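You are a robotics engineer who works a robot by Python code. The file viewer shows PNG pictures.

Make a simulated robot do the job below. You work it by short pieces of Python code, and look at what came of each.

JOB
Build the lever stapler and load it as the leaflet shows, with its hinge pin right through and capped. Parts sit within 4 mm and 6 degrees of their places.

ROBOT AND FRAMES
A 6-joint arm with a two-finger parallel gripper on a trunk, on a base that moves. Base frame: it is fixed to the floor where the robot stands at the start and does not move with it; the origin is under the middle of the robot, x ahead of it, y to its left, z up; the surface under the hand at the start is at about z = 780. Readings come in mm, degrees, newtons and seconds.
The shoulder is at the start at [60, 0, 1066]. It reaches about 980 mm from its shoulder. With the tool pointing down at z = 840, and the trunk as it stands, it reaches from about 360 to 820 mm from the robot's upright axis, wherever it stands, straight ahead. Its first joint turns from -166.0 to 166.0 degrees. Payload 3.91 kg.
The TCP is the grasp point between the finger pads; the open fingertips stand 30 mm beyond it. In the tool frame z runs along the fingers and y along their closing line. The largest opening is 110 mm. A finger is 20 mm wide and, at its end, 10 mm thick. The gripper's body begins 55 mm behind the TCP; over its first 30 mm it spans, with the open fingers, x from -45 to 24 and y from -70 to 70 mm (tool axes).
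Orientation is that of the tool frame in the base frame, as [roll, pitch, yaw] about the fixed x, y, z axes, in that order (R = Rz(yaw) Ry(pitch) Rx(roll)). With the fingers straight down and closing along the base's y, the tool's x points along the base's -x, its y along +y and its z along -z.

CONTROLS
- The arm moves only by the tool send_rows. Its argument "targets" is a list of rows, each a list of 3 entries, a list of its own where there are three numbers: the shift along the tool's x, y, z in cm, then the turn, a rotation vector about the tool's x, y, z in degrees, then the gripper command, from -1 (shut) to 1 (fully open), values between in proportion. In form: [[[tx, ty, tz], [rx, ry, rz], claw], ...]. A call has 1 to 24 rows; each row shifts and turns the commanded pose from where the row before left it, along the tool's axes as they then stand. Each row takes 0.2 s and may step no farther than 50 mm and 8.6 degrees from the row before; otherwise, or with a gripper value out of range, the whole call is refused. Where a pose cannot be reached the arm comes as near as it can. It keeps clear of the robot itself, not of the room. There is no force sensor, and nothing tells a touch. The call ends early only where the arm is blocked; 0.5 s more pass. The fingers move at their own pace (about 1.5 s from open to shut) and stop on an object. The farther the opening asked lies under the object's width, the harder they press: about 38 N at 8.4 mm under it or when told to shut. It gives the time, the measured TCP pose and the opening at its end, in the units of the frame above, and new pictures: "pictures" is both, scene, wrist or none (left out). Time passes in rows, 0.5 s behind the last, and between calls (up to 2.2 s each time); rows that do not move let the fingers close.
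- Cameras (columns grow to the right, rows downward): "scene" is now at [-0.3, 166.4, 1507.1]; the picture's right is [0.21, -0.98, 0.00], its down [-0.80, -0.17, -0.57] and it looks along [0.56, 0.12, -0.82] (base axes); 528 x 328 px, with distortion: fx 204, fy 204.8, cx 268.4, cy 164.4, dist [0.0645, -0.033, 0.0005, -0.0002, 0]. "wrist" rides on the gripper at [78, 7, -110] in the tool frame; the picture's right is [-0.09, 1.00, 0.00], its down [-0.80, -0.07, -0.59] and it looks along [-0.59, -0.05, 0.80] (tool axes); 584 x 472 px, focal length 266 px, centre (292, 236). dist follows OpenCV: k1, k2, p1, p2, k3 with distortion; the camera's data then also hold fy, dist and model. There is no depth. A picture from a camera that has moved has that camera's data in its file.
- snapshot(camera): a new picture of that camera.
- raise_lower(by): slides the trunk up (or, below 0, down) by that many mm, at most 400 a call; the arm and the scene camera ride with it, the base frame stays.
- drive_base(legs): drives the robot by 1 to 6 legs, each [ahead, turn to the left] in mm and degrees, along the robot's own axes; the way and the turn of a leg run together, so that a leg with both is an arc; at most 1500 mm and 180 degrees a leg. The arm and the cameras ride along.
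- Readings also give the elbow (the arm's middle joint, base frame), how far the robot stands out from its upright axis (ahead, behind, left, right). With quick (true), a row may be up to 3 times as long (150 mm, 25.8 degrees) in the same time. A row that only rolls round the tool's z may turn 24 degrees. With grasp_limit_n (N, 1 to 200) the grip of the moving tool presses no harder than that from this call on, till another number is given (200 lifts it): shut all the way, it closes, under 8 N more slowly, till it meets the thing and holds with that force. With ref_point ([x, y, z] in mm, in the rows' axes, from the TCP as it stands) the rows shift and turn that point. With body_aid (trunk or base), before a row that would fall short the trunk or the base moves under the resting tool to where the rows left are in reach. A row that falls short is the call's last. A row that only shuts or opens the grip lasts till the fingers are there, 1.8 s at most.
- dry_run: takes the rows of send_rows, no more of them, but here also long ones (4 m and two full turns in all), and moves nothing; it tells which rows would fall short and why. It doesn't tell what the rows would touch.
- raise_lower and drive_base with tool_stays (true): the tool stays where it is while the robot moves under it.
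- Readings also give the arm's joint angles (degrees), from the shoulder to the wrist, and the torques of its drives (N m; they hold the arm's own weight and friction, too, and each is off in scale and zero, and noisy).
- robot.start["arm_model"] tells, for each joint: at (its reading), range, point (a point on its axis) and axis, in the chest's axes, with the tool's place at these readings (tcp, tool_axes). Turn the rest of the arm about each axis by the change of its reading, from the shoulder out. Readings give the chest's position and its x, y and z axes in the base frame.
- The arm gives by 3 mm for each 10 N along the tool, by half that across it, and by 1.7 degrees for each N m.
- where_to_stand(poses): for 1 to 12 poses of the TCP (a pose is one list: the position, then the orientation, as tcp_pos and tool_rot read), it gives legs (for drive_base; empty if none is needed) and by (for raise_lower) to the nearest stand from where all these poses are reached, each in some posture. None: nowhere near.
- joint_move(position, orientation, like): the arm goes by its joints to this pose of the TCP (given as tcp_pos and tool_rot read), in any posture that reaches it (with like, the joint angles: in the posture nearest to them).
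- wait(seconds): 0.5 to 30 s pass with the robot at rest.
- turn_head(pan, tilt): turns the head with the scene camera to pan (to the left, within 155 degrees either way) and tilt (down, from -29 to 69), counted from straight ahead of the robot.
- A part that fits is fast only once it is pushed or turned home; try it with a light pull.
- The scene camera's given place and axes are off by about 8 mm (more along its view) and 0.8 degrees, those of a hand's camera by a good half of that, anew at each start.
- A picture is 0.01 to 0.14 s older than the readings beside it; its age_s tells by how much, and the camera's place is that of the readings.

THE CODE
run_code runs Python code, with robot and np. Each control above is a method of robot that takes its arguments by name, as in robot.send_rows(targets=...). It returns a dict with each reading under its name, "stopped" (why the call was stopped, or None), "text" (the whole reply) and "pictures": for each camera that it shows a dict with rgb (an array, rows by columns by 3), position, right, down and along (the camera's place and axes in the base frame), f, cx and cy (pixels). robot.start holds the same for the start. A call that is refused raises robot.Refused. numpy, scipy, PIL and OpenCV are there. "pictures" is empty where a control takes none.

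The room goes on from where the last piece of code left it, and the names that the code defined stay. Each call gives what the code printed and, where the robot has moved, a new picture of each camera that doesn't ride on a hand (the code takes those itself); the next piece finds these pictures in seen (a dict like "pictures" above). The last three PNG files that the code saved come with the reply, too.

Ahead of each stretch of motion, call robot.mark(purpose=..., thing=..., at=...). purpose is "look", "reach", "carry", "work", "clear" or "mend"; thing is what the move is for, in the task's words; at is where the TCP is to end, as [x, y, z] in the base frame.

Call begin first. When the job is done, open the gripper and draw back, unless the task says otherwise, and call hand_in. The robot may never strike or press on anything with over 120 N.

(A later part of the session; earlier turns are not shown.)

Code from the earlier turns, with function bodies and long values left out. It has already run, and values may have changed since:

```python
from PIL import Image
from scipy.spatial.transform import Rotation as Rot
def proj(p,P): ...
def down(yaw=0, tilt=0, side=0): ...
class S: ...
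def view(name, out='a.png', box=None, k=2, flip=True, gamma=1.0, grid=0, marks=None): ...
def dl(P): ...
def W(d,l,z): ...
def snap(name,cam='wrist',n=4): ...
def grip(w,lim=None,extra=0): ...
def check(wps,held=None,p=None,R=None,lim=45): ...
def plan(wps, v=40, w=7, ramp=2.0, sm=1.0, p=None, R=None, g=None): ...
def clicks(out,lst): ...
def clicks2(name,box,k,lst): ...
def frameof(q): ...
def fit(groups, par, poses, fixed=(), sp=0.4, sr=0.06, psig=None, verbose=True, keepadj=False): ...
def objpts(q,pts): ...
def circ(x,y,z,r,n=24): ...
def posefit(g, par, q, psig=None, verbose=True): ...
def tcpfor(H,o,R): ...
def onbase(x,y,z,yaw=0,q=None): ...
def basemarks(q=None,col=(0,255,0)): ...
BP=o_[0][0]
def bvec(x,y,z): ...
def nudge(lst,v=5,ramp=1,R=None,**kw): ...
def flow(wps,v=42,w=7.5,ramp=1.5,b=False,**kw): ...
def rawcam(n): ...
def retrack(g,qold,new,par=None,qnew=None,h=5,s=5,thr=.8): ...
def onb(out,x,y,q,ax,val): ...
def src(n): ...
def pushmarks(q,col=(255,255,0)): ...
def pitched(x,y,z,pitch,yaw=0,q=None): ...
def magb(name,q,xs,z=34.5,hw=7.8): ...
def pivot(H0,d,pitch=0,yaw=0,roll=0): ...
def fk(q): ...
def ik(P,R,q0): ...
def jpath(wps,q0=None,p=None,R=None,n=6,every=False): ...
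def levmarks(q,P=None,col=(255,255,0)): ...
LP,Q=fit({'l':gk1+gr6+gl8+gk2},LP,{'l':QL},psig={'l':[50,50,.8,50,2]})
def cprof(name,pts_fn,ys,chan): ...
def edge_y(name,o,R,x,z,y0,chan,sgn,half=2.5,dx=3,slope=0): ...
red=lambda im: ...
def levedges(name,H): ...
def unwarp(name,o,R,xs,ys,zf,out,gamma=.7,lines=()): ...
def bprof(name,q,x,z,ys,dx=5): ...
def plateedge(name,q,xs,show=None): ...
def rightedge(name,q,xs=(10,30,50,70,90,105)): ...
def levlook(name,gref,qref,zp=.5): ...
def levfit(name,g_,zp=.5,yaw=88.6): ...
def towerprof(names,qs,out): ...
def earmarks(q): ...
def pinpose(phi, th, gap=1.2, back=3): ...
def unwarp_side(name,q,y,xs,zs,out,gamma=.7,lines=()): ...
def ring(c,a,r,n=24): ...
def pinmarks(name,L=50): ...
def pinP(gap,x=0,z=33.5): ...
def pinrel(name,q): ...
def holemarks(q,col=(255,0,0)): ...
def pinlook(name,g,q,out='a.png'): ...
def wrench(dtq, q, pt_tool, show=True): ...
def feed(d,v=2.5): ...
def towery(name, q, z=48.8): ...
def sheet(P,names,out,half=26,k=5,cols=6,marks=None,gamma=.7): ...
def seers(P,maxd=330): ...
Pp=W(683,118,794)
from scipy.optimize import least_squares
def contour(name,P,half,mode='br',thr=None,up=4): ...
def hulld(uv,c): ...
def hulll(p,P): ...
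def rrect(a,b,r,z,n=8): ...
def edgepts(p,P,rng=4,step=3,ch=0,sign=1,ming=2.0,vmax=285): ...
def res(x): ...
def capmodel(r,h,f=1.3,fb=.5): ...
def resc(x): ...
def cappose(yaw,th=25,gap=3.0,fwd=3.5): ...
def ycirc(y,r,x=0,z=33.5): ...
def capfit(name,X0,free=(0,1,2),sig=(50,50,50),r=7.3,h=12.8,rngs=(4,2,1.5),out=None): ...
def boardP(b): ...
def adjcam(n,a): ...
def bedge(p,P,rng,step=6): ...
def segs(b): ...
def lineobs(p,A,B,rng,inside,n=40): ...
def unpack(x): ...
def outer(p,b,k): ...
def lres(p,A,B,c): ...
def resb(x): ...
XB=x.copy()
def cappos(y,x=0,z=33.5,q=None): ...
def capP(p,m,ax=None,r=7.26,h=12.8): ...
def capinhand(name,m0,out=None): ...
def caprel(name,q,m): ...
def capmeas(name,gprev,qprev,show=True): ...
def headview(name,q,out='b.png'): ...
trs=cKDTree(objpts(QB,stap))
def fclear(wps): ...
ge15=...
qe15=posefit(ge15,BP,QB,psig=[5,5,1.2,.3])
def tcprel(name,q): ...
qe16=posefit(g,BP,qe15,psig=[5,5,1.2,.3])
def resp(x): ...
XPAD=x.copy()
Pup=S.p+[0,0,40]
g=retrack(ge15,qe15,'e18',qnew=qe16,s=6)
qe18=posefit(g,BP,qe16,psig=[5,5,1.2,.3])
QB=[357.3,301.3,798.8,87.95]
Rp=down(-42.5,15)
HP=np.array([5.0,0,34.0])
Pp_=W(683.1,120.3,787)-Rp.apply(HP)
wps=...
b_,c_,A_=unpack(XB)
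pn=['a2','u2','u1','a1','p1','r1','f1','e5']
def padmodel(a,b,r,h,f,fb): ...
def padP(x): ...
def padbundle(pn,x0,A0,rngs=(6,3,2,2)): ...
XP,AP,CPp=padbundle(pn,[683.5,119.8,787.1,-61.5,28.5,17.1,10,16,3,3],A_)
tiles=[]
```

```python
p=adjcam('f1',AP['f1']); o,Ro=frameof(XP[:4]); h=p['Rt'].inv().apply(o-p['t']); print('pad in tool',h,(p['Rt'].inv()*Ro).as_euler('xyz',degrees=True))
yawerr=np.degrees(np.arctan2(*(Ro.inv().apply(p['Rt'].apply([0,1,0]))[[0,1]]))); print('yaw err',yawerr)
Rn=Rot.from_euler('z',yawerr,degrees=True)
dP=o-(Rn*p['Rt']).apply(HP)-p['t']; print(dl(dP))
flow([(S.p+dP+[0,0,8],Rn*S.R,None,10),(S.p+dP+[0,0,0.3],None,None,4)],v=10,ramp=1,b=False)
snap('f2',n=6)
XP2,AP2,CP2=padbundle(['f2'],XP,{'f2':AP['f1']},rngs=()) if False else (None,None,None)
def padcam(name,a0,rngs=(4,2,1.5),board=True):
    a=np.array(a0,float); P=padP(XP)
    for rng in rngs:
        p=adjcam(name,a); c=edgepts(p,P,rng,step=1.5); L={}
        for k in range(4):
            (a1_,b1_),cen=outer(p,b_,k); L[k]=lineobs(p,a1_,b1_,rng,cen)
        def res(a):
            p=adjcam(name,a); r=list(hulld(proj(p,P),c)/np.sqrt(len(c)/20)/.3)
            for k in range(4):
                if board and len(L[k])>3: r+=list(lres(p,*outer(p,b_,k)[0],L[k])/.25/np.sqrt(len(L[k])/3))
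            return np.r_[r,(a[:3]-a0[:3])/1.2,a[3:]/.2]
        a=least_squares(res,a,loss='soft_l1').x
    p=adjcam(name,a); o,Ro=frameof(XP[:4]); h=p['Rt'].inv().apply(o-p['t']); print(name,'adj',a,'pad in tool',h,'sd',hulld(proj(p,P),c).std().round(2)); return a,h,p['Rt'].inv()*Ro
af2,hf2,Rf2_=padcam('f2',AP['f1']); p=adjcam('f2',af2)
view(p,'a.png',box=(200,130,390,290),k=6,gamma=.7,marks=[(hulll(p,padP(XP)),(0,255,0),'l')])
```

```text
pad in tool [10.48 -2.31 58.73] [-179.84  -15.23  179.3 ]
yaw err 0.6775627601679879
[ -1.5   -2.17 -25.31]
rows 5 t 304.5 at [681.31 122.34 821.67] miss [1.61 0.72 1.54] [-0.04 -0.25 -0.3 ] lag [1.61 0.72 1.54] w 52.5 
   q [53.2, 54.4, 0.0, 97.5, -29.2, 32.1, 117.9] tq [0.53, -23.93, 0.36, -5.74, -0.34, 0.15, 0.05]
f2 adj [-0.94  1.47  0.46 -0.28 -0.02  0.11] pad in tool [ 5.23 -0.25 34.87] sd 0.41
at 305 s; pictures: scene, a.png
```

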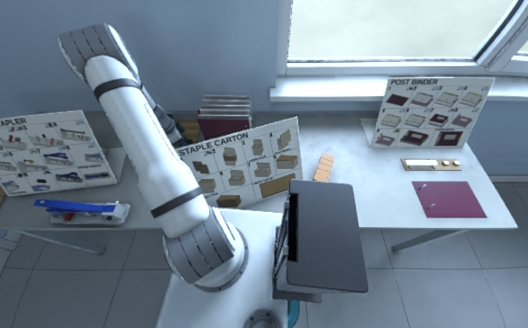

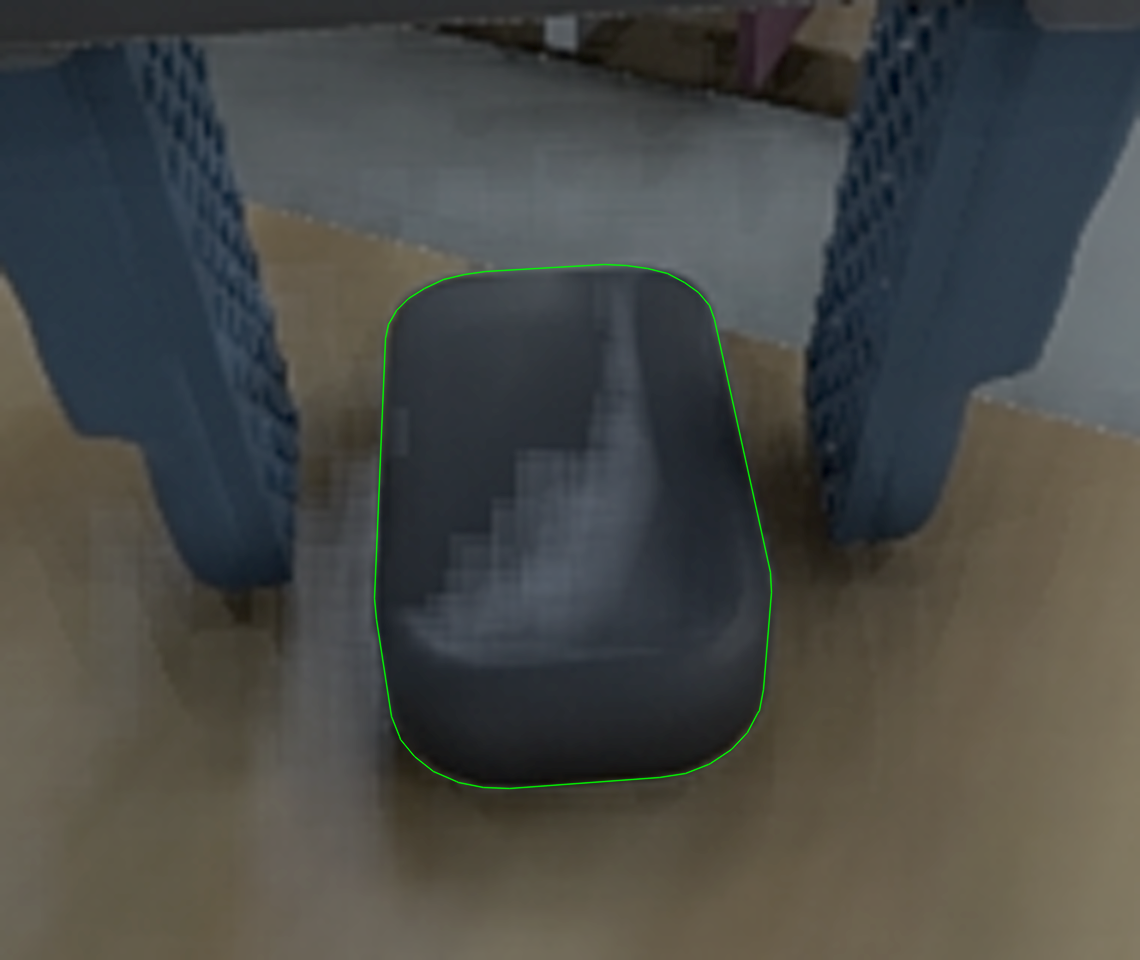

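```python
grip(0,60)
snap('f3',n=6); af3,hf3,Rf3_=padcam('f3',af2,rngs=(2,1.5)); p=adjcam('f3',af3); print(Rf3_.as_euler('xyz',degrees=True))
view(p,'a.png',box=(200,130,390,290),k=6,gamma=.7,marks=[(hulll(p,padP(XP)),(0,255,0),'l')])
print(LP)
```

```text
t 305.4 tcp [604.1 335.2 821.9] rot [179.9, 15.1, 138.0] w 33.9 stopped None
   err [ 1.02 -1.08  1.77] [ 0.01 -0.14 -0.15] q [53.2, 54.3, 0.0, 97.6, -29.3, 32.1, 118.0] tq [0.59, -23.75, 0.41, -5.88, -0.31, 0.16, -0.02]
f3 adj [-1.13  2.6   0.45 -0.47 -0.14  0.08] pad in tool [ 4.45 -0.02 35.39] sd 0.51
[ 179.98  -15.57 -179.53]
{'x0': np.float64(-12.716036335701094), 'x1': np.float64(14.804828490633701), 'Wd': np.float64(12.522908928771617), 'Ht': np.float64(22.552807849102724), 'hz': np.float64(6.82641338701175), 'xr': np.float64(26.661371666201934), 'wr': np.float64(10.157624189232004), 'xk': np.float64(155.07645261491106), 'xj': np.float64(165.08905007688165), 'Hh': np.float64(69.3749330997089), 'Hb': np.float64(58.967931573898504), 'xe': np.float64(221.6924300841893), 'xn': np.float64(219.45562968145032), 'xs0': np.float64(179.24215018986214), 'xp': np.float64(192.4839198849395), 'Hp': np.float64(76.66717026176559)}
at 305 s; pictures: scene, a.png
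```

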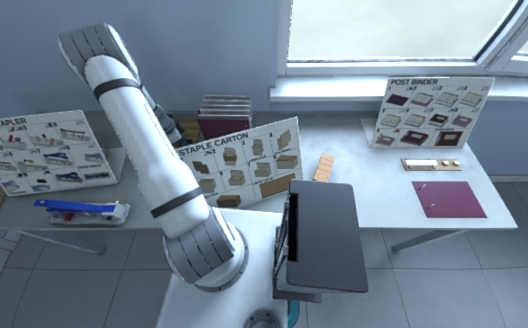

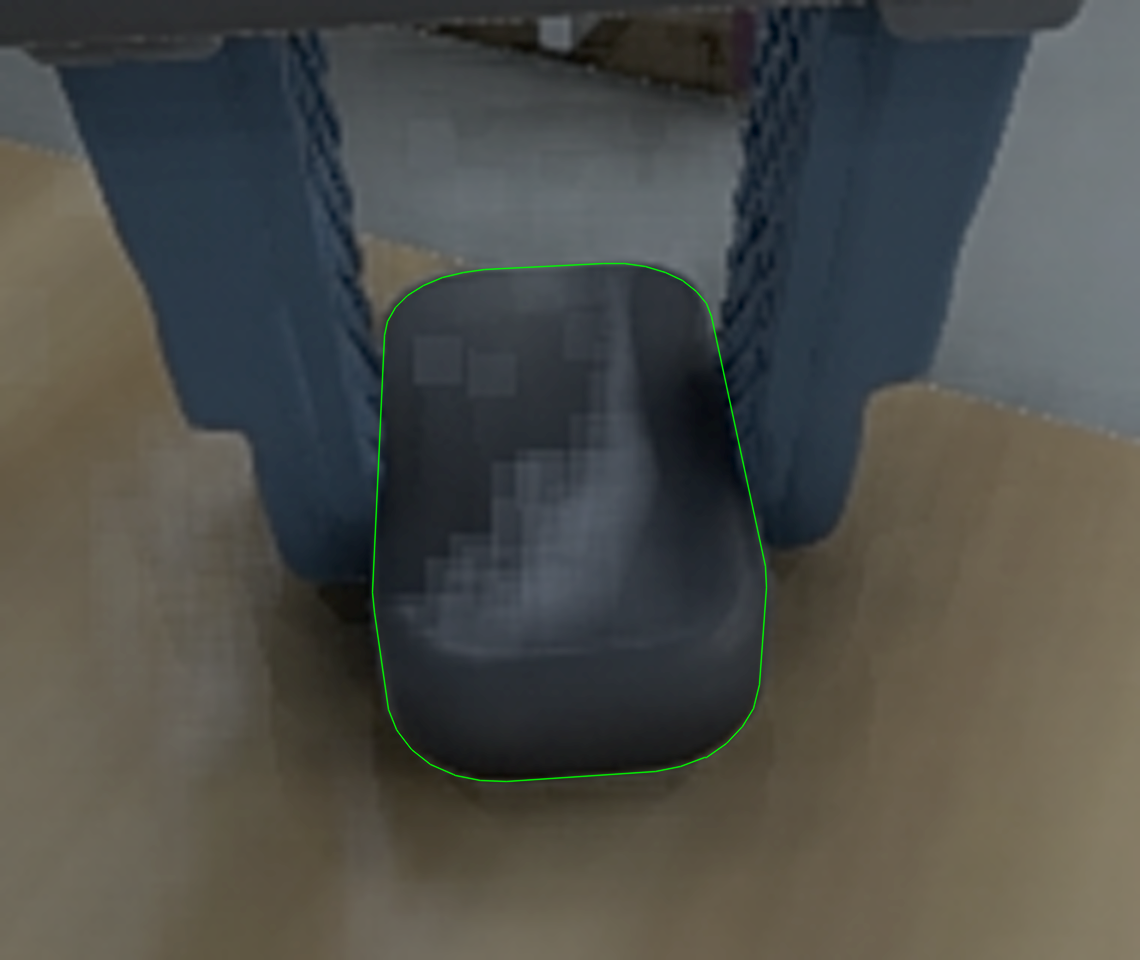

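```python
HPad=(hf3.copy(),Rf3_)
# pad frame x points away from the camera; turn it to lie along the stapler
def padtcp(x,y,z,q=None,H=None):
    o,R=onbase(x,y,z,180,q); return tcpfor(HPad if H is None else H,o,R)
Pw,Rw=padtcp(150,0,120); print(dl(Pw),(Rw*down(19+QB[3]-180,15).inv()).as_rotvec(degrees=True))
held=HPad[0]+HPad[1].apply(padmodel(*XP[4:10])[::7])
wps=[(S.p+[0,0,14],None,None,12),(S.p+W(-14,14,52),None),(W(455,250,935),down(-58,15)),(W(378,375,958),down(-70,15)),(Pw,Rw,None,18)]
check(wps,held=held,lim=70); jpath(wps)
print([round(trs.query(P+Q.apply(held))[0].min()) for P,Q,g in plan([list(w)+[None]*(3-len(w)) for w in wps],30,5,1.5)])
robot.mark(purpose='carry',thing='pad',at=[float(v) for v in padtcp(192.5,0,95.6)[0]])
flow(wps,v=40,w=7,b=False)
snap('f4',n=8); view('f4','a.png',k=2,gamma=.8,marks=basemarks())
```

```text
[362.9  456.41 954.09] [-0.57 -0.06  0.46]
clear: {('wrist', 'rack'): (53, np.float64(1.0)), ('body', 'rack'): (38, np.float64(1.0)), ('held', 'rack'): (54, np.float64(1.0))} L 498 660
[53, 53, 0, 98, -28, 33, 117] 0.0
[51, 48, 0, 100, -26, 36, 116] 0.0
[26, 36, 0, 111, -15, 44, 147] 0.0
[14, 42, 0, 93, -6, 59, 163] 0.0
[11, 52, 0, 74, -4, 69, 167] 0.0
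[318, 314, 301, 278, 250, 222, 194, 167, 140, 115, 92, 76, 70, 67, 57, 50, 44, 38, 31, 26, 25, 24]
rows 19 t 309.7 at [364.64 456.24 956.64] miss [ 1.73 -0.17  2.55] [ 0.15 -0.29 -0.1 ] lag [ 1.73 -0.17  2.55] w 33.9 
   q [10.9, 51.9, 0.0, 74.4, -4.1, 68.6, 167.4] tq [0.75, -26.66, 0.42, -7.75, -0.27, 0.15, -0.02]
at 310 s; pictures: scene, a.png
```

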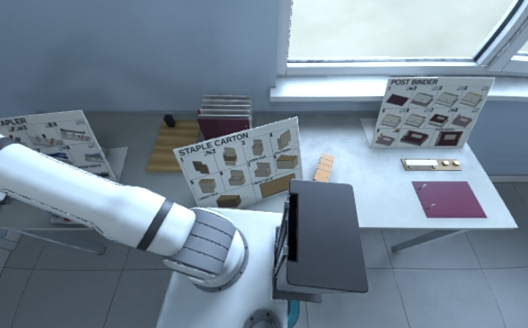

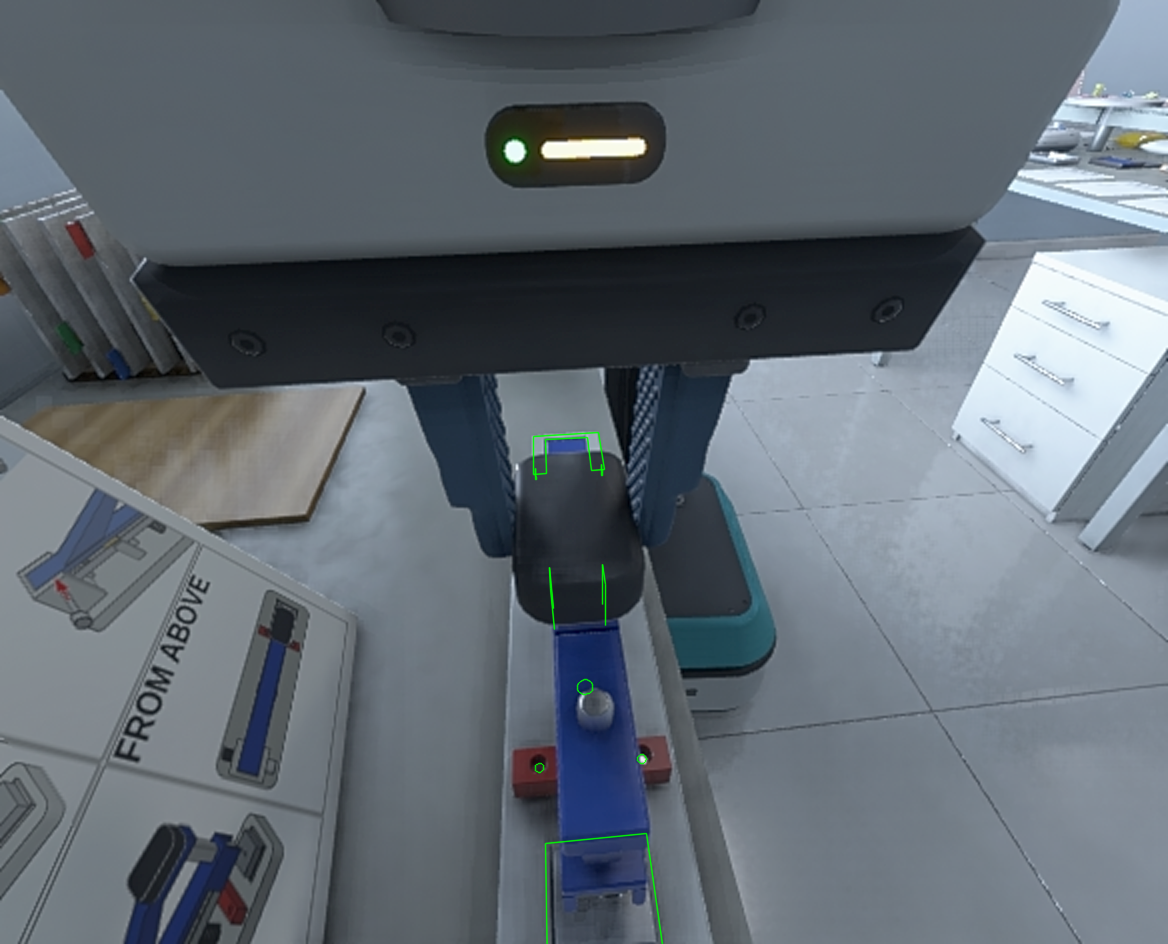

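```python
view('f4','a.png',box=(235,5,340,170),k=7,gamma=.75)
view('f4','b.png',box=(255,150,335,265),k=9,gamma=.75)
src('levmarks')
```

```text
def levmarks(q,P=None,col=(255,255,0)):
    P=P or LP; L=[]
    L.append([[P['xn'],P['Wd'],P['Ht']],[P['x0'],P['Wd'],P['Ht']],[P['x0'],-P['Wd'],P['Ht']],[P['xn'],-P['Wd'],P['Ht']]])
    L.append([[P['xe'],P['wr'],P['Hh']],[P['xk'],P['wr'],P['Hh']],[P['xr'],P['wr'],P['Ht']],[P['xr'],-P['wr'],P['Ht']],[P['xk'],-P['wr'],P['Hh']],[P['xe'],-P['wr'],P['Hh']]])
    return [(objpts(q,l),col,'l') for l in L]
at 310 s; pictures: a.png, b.png
```

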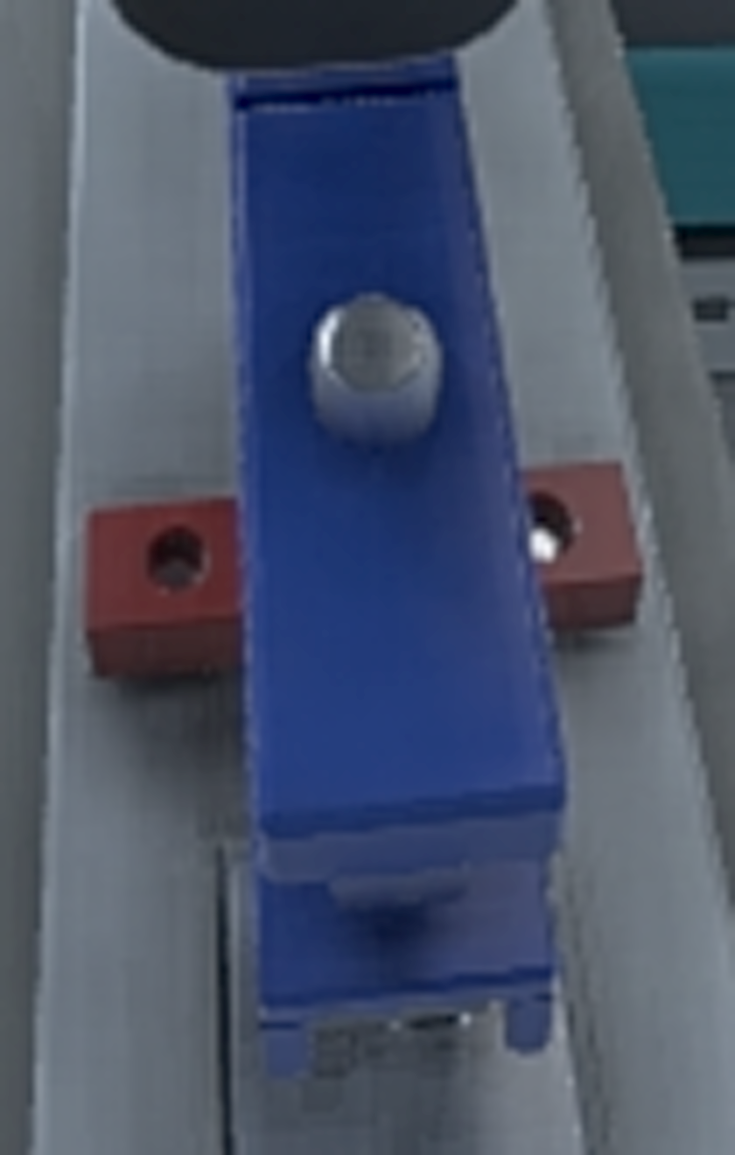

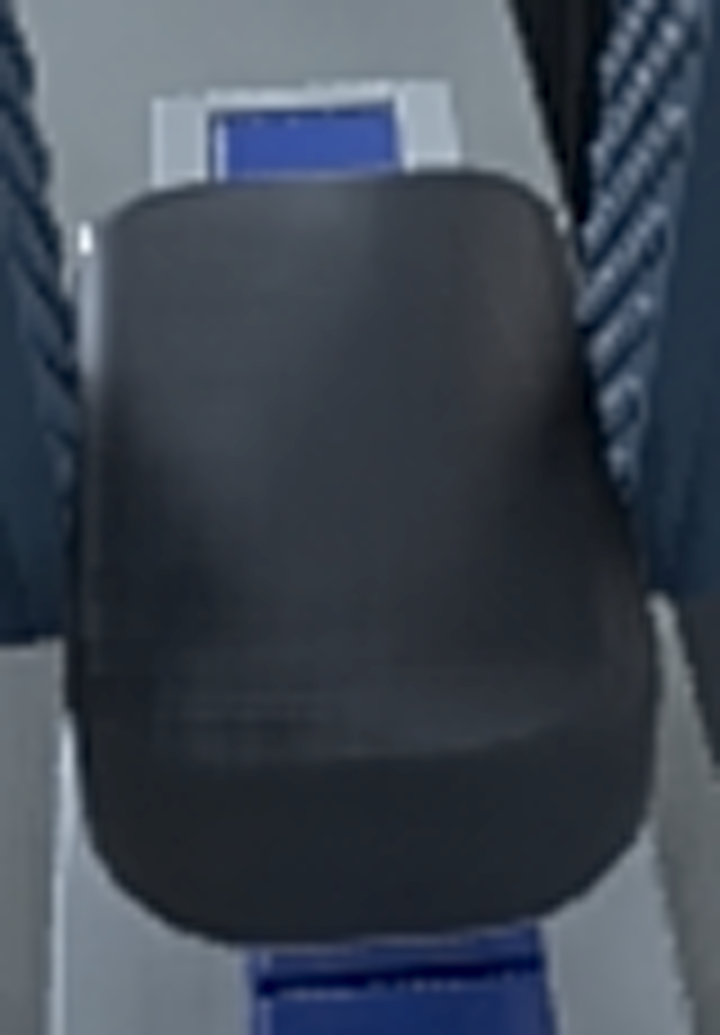

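```python
gf4=clicks('b.png',[('xb,-to,th',152,96),('xb,to,th',452,78),('xi,-ti,th',208,110),('xi,ti,th',396,101)])+clicks('a.png',[('gx-6.8,-32.6,13.4',88,509),('gx+6.8,-32.6,13.4',85,628),('gx-6.8,32.6,13.4',622,461),('gx+6.8,32.6,13.4',643,574),('gx+6.8,-32.6,0',97,676),('gx+6.8,32.6,0',636,623),('gx,-21.95,13.4',179,557)])
qf4=posefit(gf4,BP,QB,psig=[3,3,1.2,.5]); qf4b=posefit(gf4,BP,list(qf4)+[0,0],psig=[3,3,1.2,.5,.2,.2])
for q in (qf4,qf4b):
    print('end',onb('a.png',258,840,q,2,96),onb('a.png',567,808,q,2,96),'peg top',onb('a.png',373,345,q,2,103.3),'peg foot',onb('a.png',378,446,q,2,96),'peg sides',onb('a.png',310,372,q,2,101),onb('a.png',443,360,q,2,101),'kink',onb('a.png',235,110,q,2,96),onb('a.png',461,90,q,2,96))
    print('nose',onb('a.png',259,1010,q,2,49),onb('a.png',553,981,q,2,49))
def padinhand(name,H0,rngs=(3,2,1.5),sig=(1.0,.4,1.0,1.0,.3,.3)):
    p=rawcam(name); M=padmodel(*XP[4:10]); d=np.zeros(6)
    def HH(d): return H0[0]+d[:3],H0[1]*Rot.from_euler('yxz',d[3:],degrees=True)
    def PP(d): h,Rh=HH(d); return p['tcp']+p['R'].apply(h+Rh.apply(M))
    for rng in rngs:
        c=edgepts(p,PP(d),rng,step=1,ch=2,ming=5)
        loc=np.abs(c[:,1]-204); c=c[(c[:,1]<196)|(c[:,1]>238)]
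        d=least_squares(lambda d:np.r_[hulld(proj(p,PP(d)),c)/np.sqrt(len(c)/20)/.3,d/np.array(sig)],d,loss='soft_l1').x
    print(name,'pad in tool',HH(d)[0],'d',d,'sd',hulld(proj(p,PP(d)),c).std().round(2),len(c)); return HH(d),PP(d),c
H4,P4,c4=padinhand('f4',(hf2*[1,0,1],Rf3_)); H4b,_,_=padinhand('f4',(hf2*[1,0,1],Rf3_),sig=(1.0,.4,1.0,.01,.3,.3))
view('f4','c.png',box=(255,150,335,265),k=9,gamma=.75,marks=[(hulll(rawcam('f4'),P4),(0,255,0),'l'),(c4,(255,0,0))])
```

```text
pose [357.92, 301.58, 799.58, 88.29] rms 0.29 []
pose [357.96, 301.38, 799.67, 88.31, 0.19, -0.01] rms 0.25 []
end [220.92, -10.92, 96.0] [220.85, 10.14, 96.0] peg top [190.93, -0.22, 103.3] peg foot [195.29, -0.3, 96.0] peg sides [191.45, -5.25, 101.0] [191.42, 5.24, 101.0] kink [163.62, -10.4, 96.0] [163.43, 10.47, 96.0]
nose [218.96, -12.96, 49.0] [219.07, 11.93, 49.0]
end [220.61, -10.98, 96.0] [220.54, 10.18, 96.0] peg top [190.5, -0.23, 103.3] peg foot [194.91, -0.31, 96.0] peg sides [191.03, -5.28, 101.0] [191.01, 5.25, 101.0] kink [163.19, -10.43, 96.0] [163.0, 10.5, 96.0]
nose [218.84, -13.01, 49.0] [218.96, 11.96, 49.0]
f4 pad in tool [ 5.1  -0.07 34.03] d [-0.13 -0.07 -0.84  0.94 -0.05  0.27] sd 0.38 177
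f4 pad in tool [ 4.56 -0.11 34.89] d [-0.67 -0.11  0.02  0.   -0.06  0.21] sd 0.44 175
at 310 s; pictures: c.png
```

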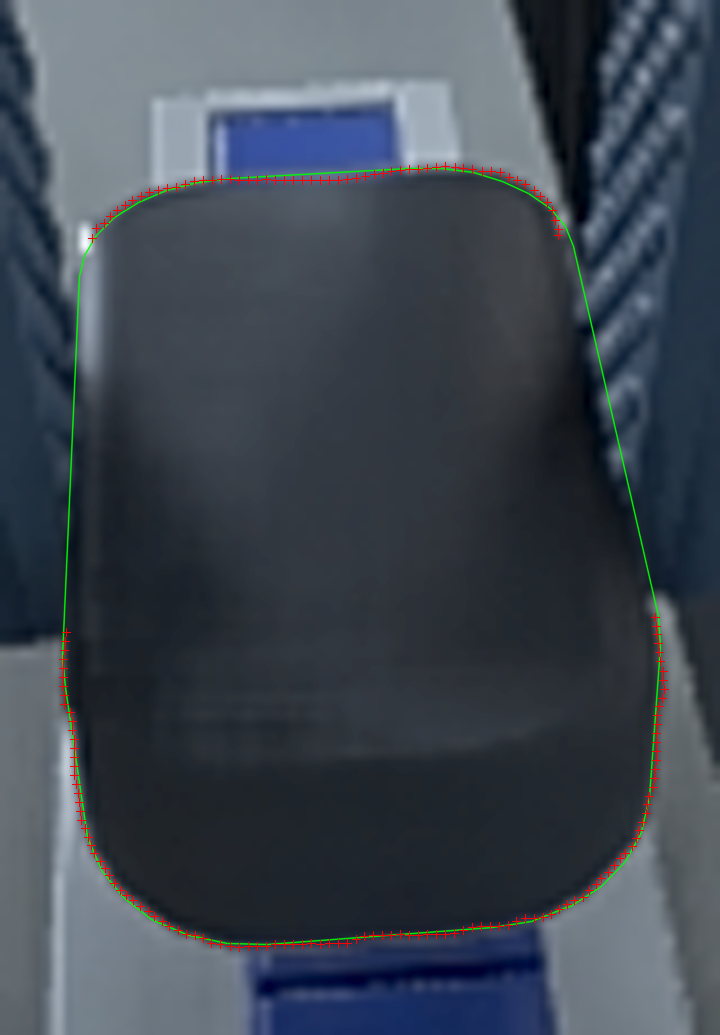

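```python
p=rawcam('f4')
def pegP(x,q=qf4,z0=95.8): return objpts(q,circ(x[0],x[1],z0,x[2],48)+circ(x[0],x[1],z0+x[3]-x[4],x[2],48)+circ(x[0],x[1],z0+x[3],x[2]-x[5],48))
x=np.array([190.4,-.2,5.1,7.3,1.5,1.0])
for rng in (2.5,1.5):
    c=edgepts(p,pegP(x),rng,step=.7,ch=0,sign=-1,ming=2)
    x=least_squares(lambda x:np.r_[hulld(proj(p,pegP(x)),c)/.3/np.sqrt(len(c)/15),(x[4]-1.5)/.5,(x[5]-1)/.3],x,loss='soft_l1').x; print(x)
PEG=x.copy()
u,v=proj(p,objpts(qf4,[190.4,0,99]))[0]
view('f4','a.png',box=(u-20,v-20,u+20,v+20),k=20,gamma=.7,marks=[(hulll(p,pegP(x)),(0,255,0),'l'),(objpts(qf4,circ(x[0],x[1],95.8+x[3],x[2]-x[5])),(255,255,0),'l'),(c,(255,0,0))])
def padrel(name,q,H):
    p=rawcam(name); o,R=frameof(q); a=R.inv().apply(p['tcp']+p['R'].apply(H[0])-o); e=(R.inv()*p['R']*H[1]*Rot.from_euler('z',180,degrees=True)).as_euler('xyz',degrees=True); print(name,'pad in base',a,'rpy',e); return a
padrel('f4',qf4,H4); padrel('f4',qf4,H4b); padrel('f4',qf4b,H4b)
```

```text
[190.01   0.06   5.     5.67   1.5    1.  ]
[190.03   0.06   4.99   5.73   1.5    1.  ]
f4 pad in base [150.66  -2.12 122.9 ] rpy [-0.23 -1.1  -0.17]
f4 pad in base [149.91  -2.09 122.22] rpy [-0.22 -0.16 -0.24]
f4 pad in base [149.71  -2.11 122.62] rpy [-0.2  -0.35 -0.25]
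at 310 s; pictures: a.png
```

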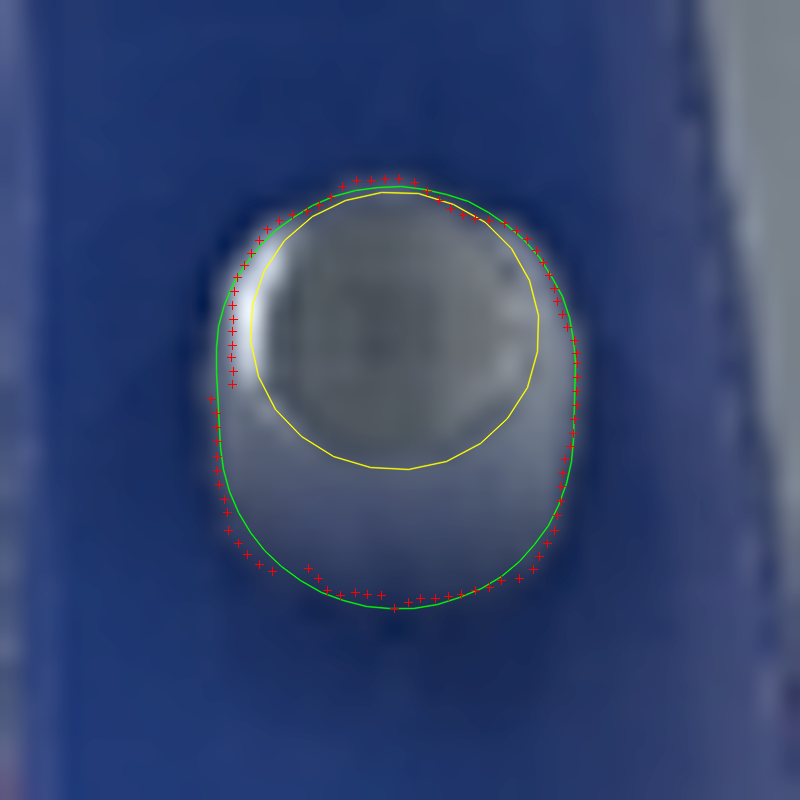

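```python
HPad=((H4[0]+H4b[0])/2,H4b[1]*Rot.from_euler('y',.45,degrees=True))
a=(padrel('f4',qf4,HPad)+padrel('f4',qf4b,HPad))/2
d=np.array([190.9,0,106.5])-a; print(d)
r=nudge([(d[0]-4,d[1],d[2]+6,14),(d[0],d[1],d[2],5)],v=14)
tq2=np.array(r['joint torques'])
snap('f5',n=8); view('f5','a.png',box=(225,60,360,285),k=5,gamma=.75,marks=basemarks(qf4))
```

```text
f4 pad in base [150.29  -2.11 122.56] rpy [-0.22 -0.61 -0.23]
f4 pad in base [150.08  -2.13 122.96] rpy [-0.2  -0.8  -0.25]
[ 40.72   2.12 -16.26]
rows 6 t 311.2 at [364.82 497.81 939.57] miss [2.58 0.64 1.74] None lag [2.58 0.64 1.74] w 33.9 
   q [10.0, 59.2, 0.0, 62.2, -3.8, 73.5, 167.8] tq [0.7, -28.35, 0.43, -8.25, -0.24, 0.16, 0.01]
at 311 s; pictures: scene, a.png
```

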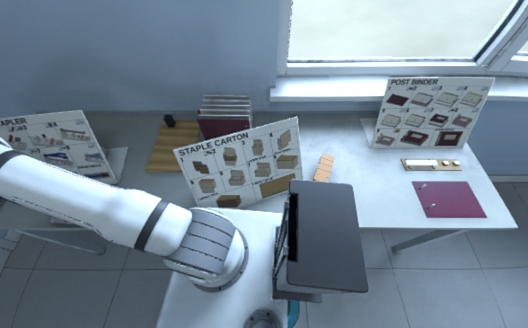

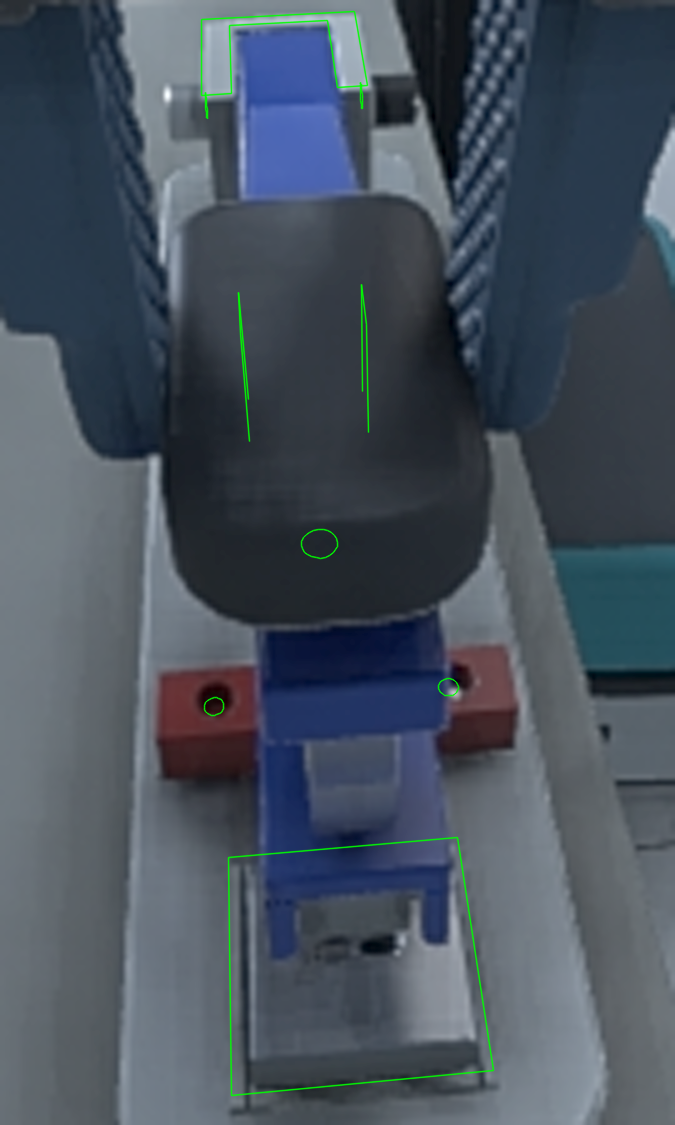

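```python
view('f5','a.png',box=(245,85,340,175),k=11,gamma=.7)
view('f5','b.png',box=(270,245,335,288),k=16,gamma=.9)
```

```text
at 311 s; pictures: a.png, b.png
```

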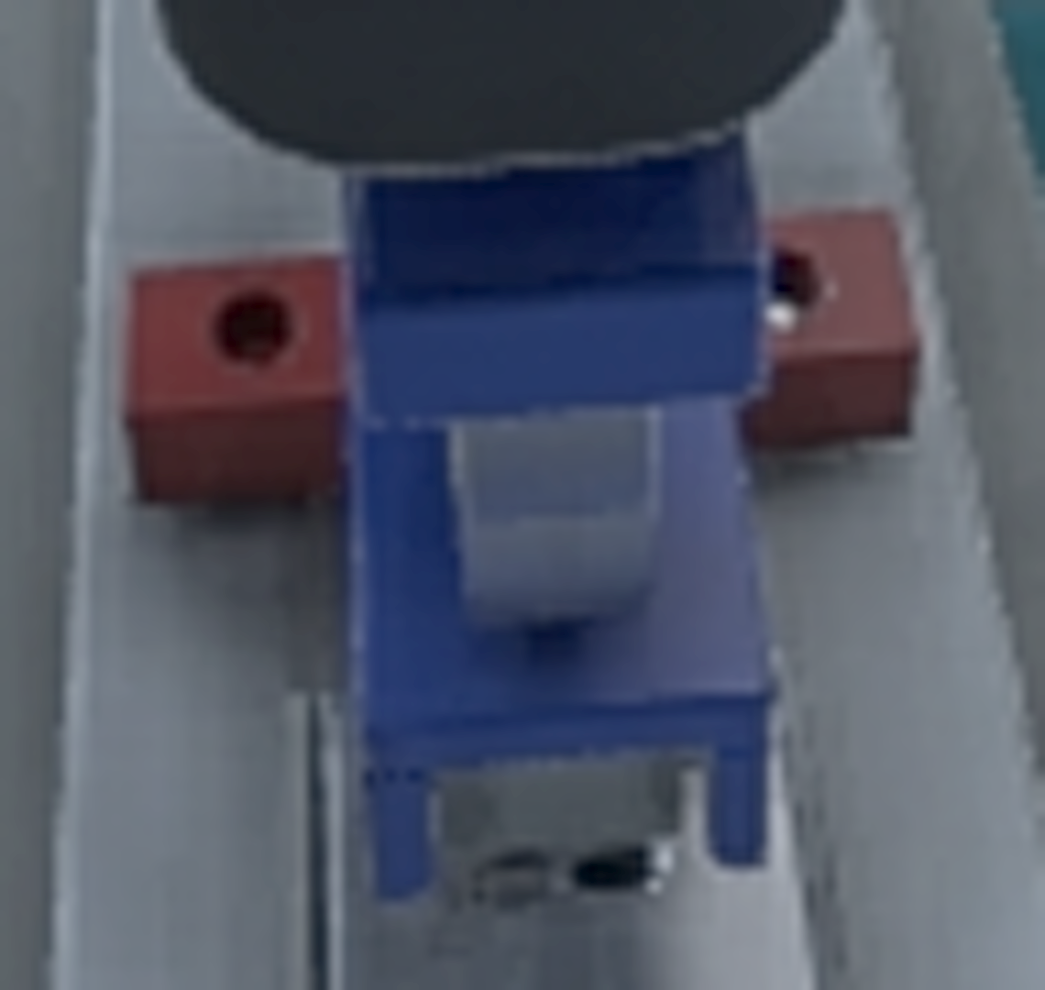

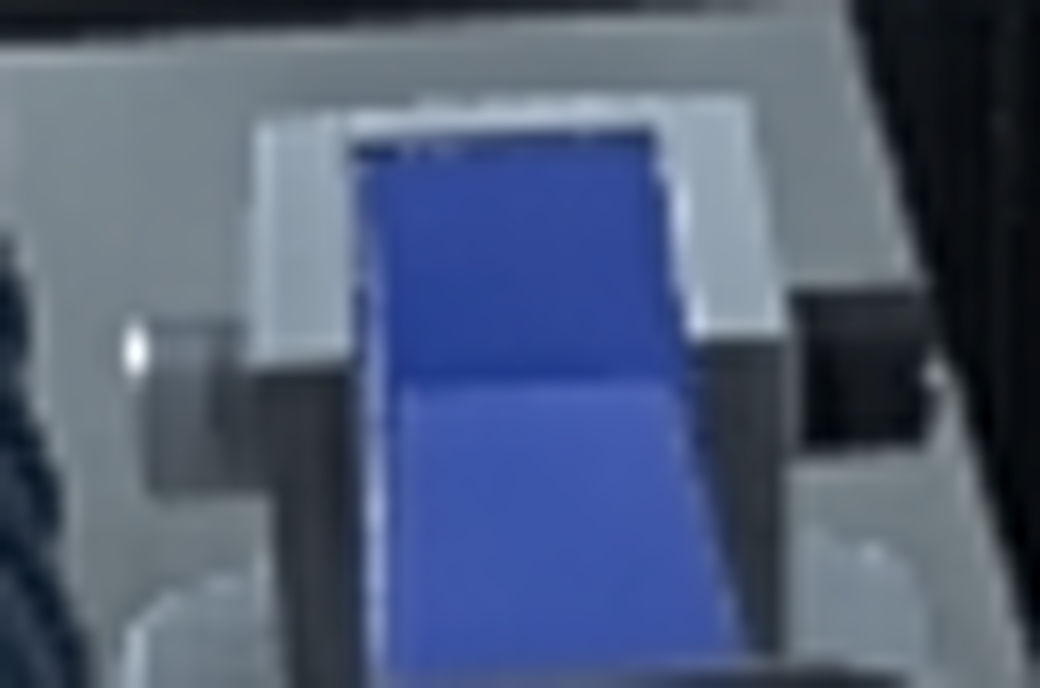

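```python
gf5=clicks('b.png',[('xb,-to,th',254,120),('xb,to,th',748,93),('xi,-ti,th',350,143),('xi,ti,th',662,125),('xf,-to,th',249,368),('xf,-ti,th',356,362),('xf,ti,th',688,340),('xf,to,th',787,336)])+clicks('a.png',[('gx-6.8,-32.6,13.4',128,271),('gx+6.8,-32.6,13.4',122,414),('gx-6.8,32.6,13.4',893,208),('gx+6.8,32.6,13.4',921,346),('gx+6.8,-32.6,0',140,505),('gx+6.8,32.6,0',912,437),('gx,-21.95,13.4',254,327)])
lv5=clicks('a.png',[('le,lya,lh',352,315),('le,lyb,lh',763,282),('le,lya,lb',357,428),('le,lyb,lb',760,394),('ln,nya,lt',362,744),('ln,nyb,lt',772,702)])
lv4=clicks2('f4',(235,5,340,170),7,[('le,lya,lh',258,840),('le,lyb,lh',567,808),('le,lya,lb',261,884),('le,lyb,lb',560,854),('ln,nya,lt',259,1010),('ln,nyb,lt',553,981)])
par=dict(BP); new=dict(le=220.8,lya=-10.5,lyb=10.5,lh=95.5,lb=85,ln=219,nya=-12.5,nyb=12.5,lt=49); par.update(new)
PL,Q=fit({'a':gf4+lv4,'b':gf5+lv5},par,{'a':list(qf4),'b':list(qf4)},fixed=list(BP),sp=1e-3,sr=.15,psig={'a':[3,3,1.2,.5],'b':[3,3,1.2,.5]})
qf5=posefit(gf5,BP,QB,psig=[3,3,1.2,.5]); qf5b=posefit(gf5,BP,list(qf5)+[0,0],psig=[3,3,1.2,.5,.2,.2])
padrel('f5',qf5,HPad); padrel('f5',qf5b,HPad); H5,_,_=padinhand('f5',HPad)
```

```text
{'le': 220.55, 'lya': -10.96, 'lyb': 10.25, 'lh': 96.0, 'lb': 86.13, 'ln': 218.82, 'nya': -12.9, 'nyb': 12.19, 'lt': 48.57}
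a [357.95, 301.84, 799.33, 88.28]
b [357.12, 302.51, 798.59, 88.29]
   f4 [-0.0, -0.0, 0.0] [0.13, 0.04, 0.0]
   f5 [0.0, -0.0, 0.0] [0.03, 0.01, 0.01]
rms 0.22 big []
pose [357.05, 302.43, 798.62, 88.25] rms 0.19 []
pose [357.02, 302.12, 798.55, 88.25, 0.14, 0.03] rms 0.17 []
f5 pad in base [190.99  -1.79 106.45] rpy [-0.18 -0.54 -0.22]
f5 pad in base [191.02  -1.75 107.  ] rpy [-0.21 -0.68 -0.22]
f5 pad in tool [ 5.22 -0.08 33.81] d [ 0.39  0.01 -0.65  0.84 -0.12  0.11] sd 0.35 174
at 311 s; pictures: none, as the robot has not moved
```

```python
LB=dict(PL)
def padmeas(name,qprev,ref=None):
    snap(name,n=6); g=retrack(gf5,qf5,name,qnew=qprev,s=6); q=posefit(g,BP,qprev,psig=[3,3,1.2,.5]); qb=posefit(g,BP,list(q)+[0,0],psig=[3,3,1.2,.5,.2,.2],verbose=False)
    a=(padrel(name,q,HPad)+padrel(name,qb,HPad))/2
    L=[[[LB['le'],LB['lya'],LB['lb']],[LB['le'],LB['lya'],LB['lh']],[LB['le'],LB['lyb'],LB['lh']],[LB['le'],LB['lyb'],LB['lb']],[LB['le'],LB['lya'],LB['lb']]],[[LB['ln'],LB['nya'],LB['lt']],[LB['ln'],LB['nyb'],LB['lt']]]]
    view(name,'a.png',box=(245,75,340,200),k=8,gamma=.7,marks=[(objpts(q,l),(255,255,0),'l') for l in L])
    return q,a
r=nudge([(-0.2,1.6,-2.0,2)],v=2); tq2=np.array(r['joint torques'])
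qf6,a=padmeas('f6',qf5)
```

```text
rows 3 t 312.1 at [365.48 498.51 937.71] miss [4.84 1.48 1.88] None lag [4.84 1.48 1.88] w 33.9 
   q [10.0, 59.4, 0.0, 62.1, -3.8, 73.4, 167.9] tq [1.17, -27.63, 0.5, -8.48, -0.26, 0.23, -0.04]
tracked 14 of 15
pose [358.29, 302.39, 798.36, 88.3] rms 0.26 [('xb,-to,th', [-0.3, 1.0])]
f6 pad in base [191.79  -1.32 104.83] rpy [-0.12 -0.69 -0.3 ]
f6 pad in base [191.81  -1.22 104.98] rpy [-0.17 -0.72 -0.29]
at 312 s; pictures: scene, a.png
```

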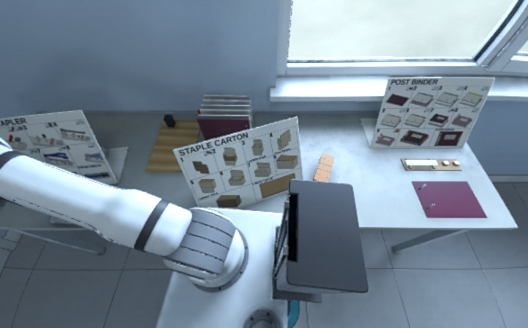

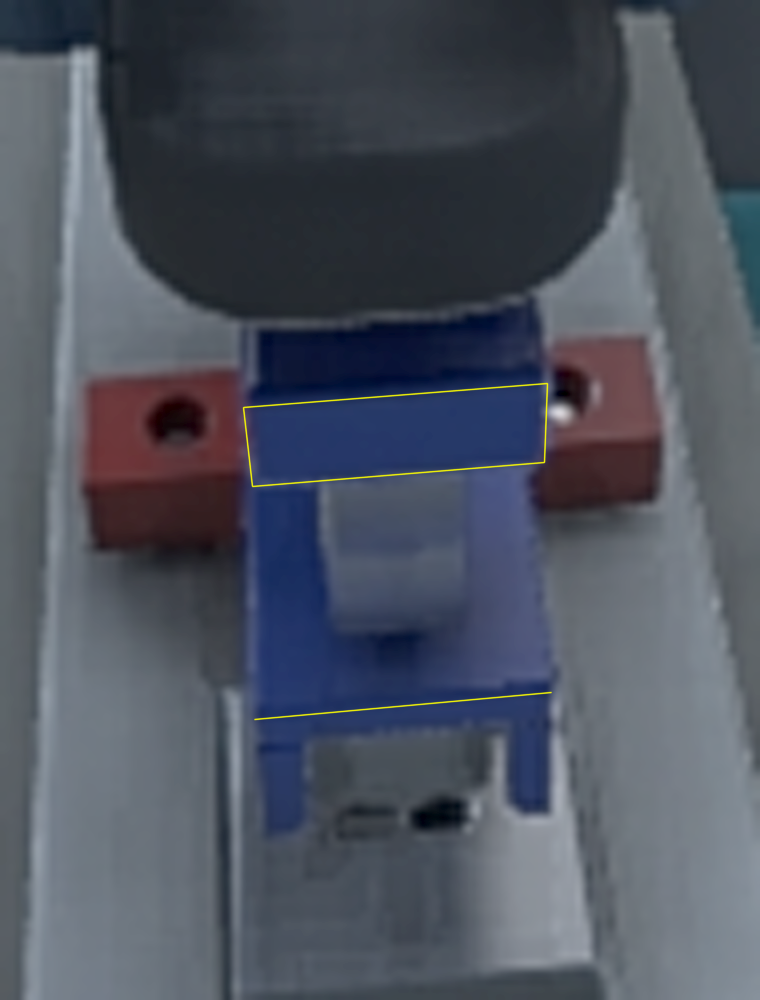

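```python
r=nudge([(-1.1,1.3,-1.0,1.5)],v=1.5); tq2=np.array(r['joint torques'])
qf7,a=padmeas('f7',qf6)
```

```text
rows 3 t 312.8 at [363.22 495.73 938.83] miss [ 3.92 -0.25  4.  ] None lag [ 3.92 -0.25  4.  ] w 33.9 
   q [9.9, 59.1, 0.0, 62.8, -3.8, 73.0, 168.0] tq [0.61, -27.96, 0.44, -8.11, -0.27, 0.18, 0.03]
tracked 15 of 15
pose [357.83, 301.21, 799.49, 88.31] rms 0.23 []
f7 pad in base [190.09   0.38 104.84] rpy [-0.14 -0.62 -0.25]
f7 pad in base [190.04   0.46 105.03] rpy [-0.19 -0.69 -0.24]
at 313 s; pictures: scene, a.png
```

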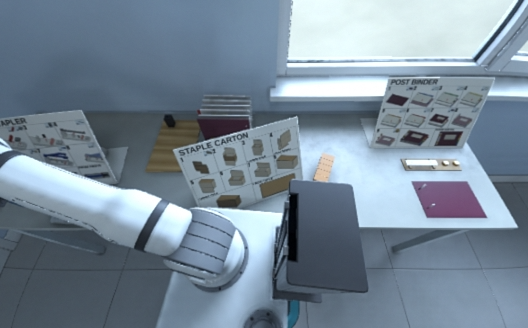

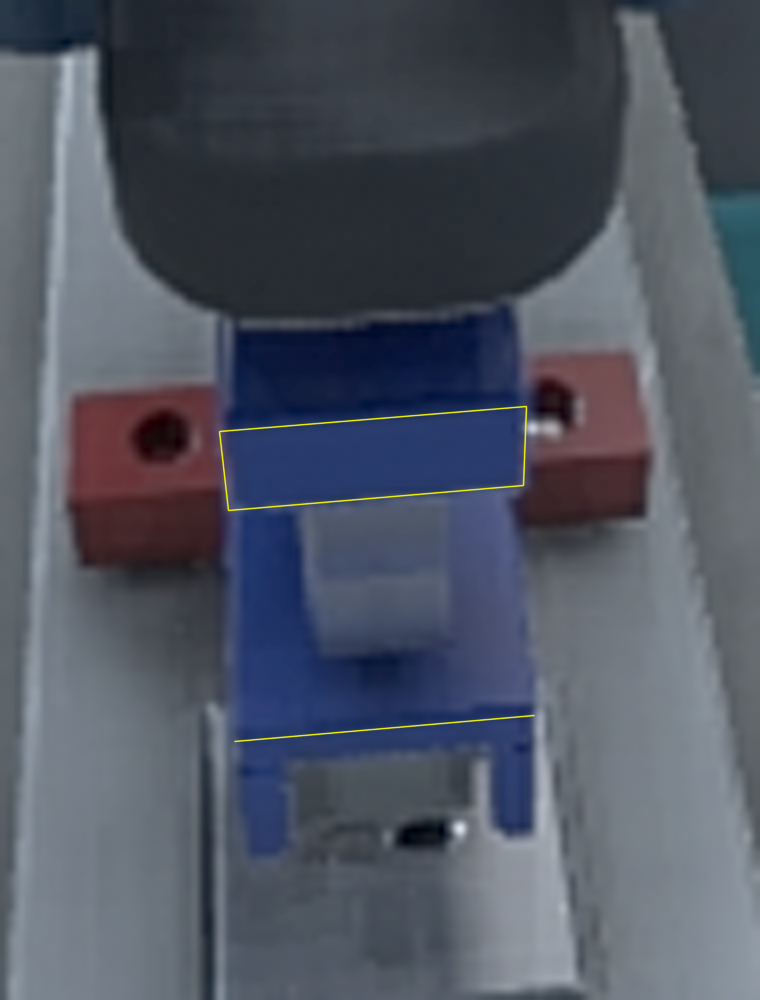

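```python
r=nudge([(0,-0.1,-6.0,2)],v=2); wrench(np.array(r['joint torques'])-tq2,r['joint angles'],HPad[0])
qf8,a=padmeas('f8',qf7)
```

```text
rows 5 t 313.9 at [361.95 496.05 934.69] miss [2.55 0.08 5.86] None lag [2.55 0.08 5.86] w 33.9 
   q [9.8, 59.1, 0.0, 63.1, -3.8, 72.5, 168.1] tq [0.78, -21.11, 0.45, -5.52, -0.27, -0.12, 0.03]
F [1.0, 0.2, 9.6] res [-0.3, 1.0, -1.2, -0.3, 0.3, -0.0]
tracked 13 of 15
pose [357.84, 301.95, 797.65, 88.37] rms 0.26 []
f8 pad in base [189.79   1.38 102.52] rpy [-0.24 -0.85 -0.28]
f8 pad in base [189.94   1.46 102.94] rpy [-0.28 -0.91 -0.26]
at 314 s; pictures: scene, a.png
```

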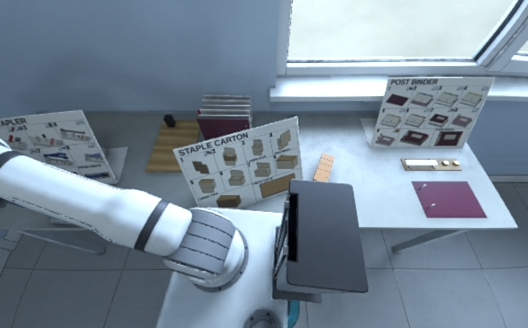

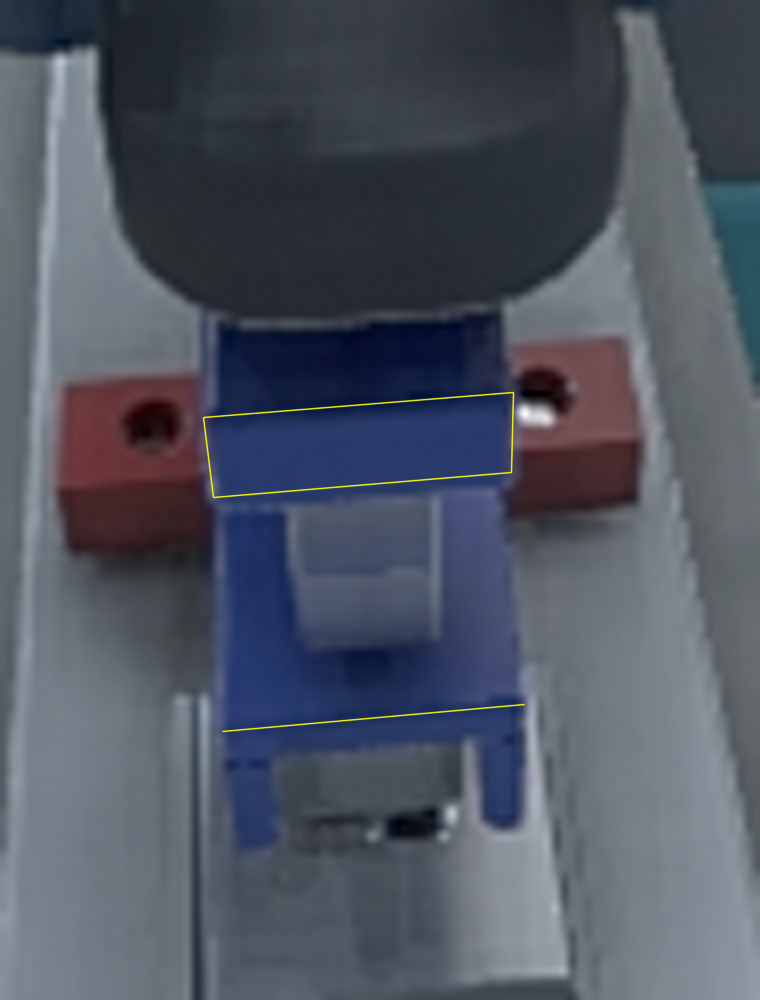

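```python
robot.mark(purpose='mend',thing='pad',at=[float(v) for v in S.p+bvec(1.1,-2.2,2.2)])
r=nudge([(0.3,-0.6,2.2,2),(1.1,-2.2,2.2,1)],v=2); wrench(np.array(r['joint torques'])-tq2,r['joint angles'],HPad[0])
qf9,a=padmeas('f9',qf8)
```

```text
rows 4 t 314.9 at [364.46 497.25 935.46] miss [2.82 0.25 4.43] None lag [2.82 0.25 4.43] w 33.9 
   q [9.9, 59.6, 0.0, 62.2, -3.8, 73.2, 167.9] tq [0.97, -24.34, 0.46, -7.82, -0.27, -0.47, -0.02]
F [-1.5, 0.8, 5.3] res [0.4, 1.1, -1.6, 0.4, 0.4, -1.1]
tracked 13 of 15
pose [358.57, 302.13, 798.32, 88.39] rms 0.23 []
f9 pad in base [190.66  -0.4  102.64] rpy [-0.2  -0.54 -0.29]
f9 pad in base [190.61  -0.35 102.77] rpy [-0.23 -0.6  -0.29]
at 315 s; pictures: scene, a.png
```

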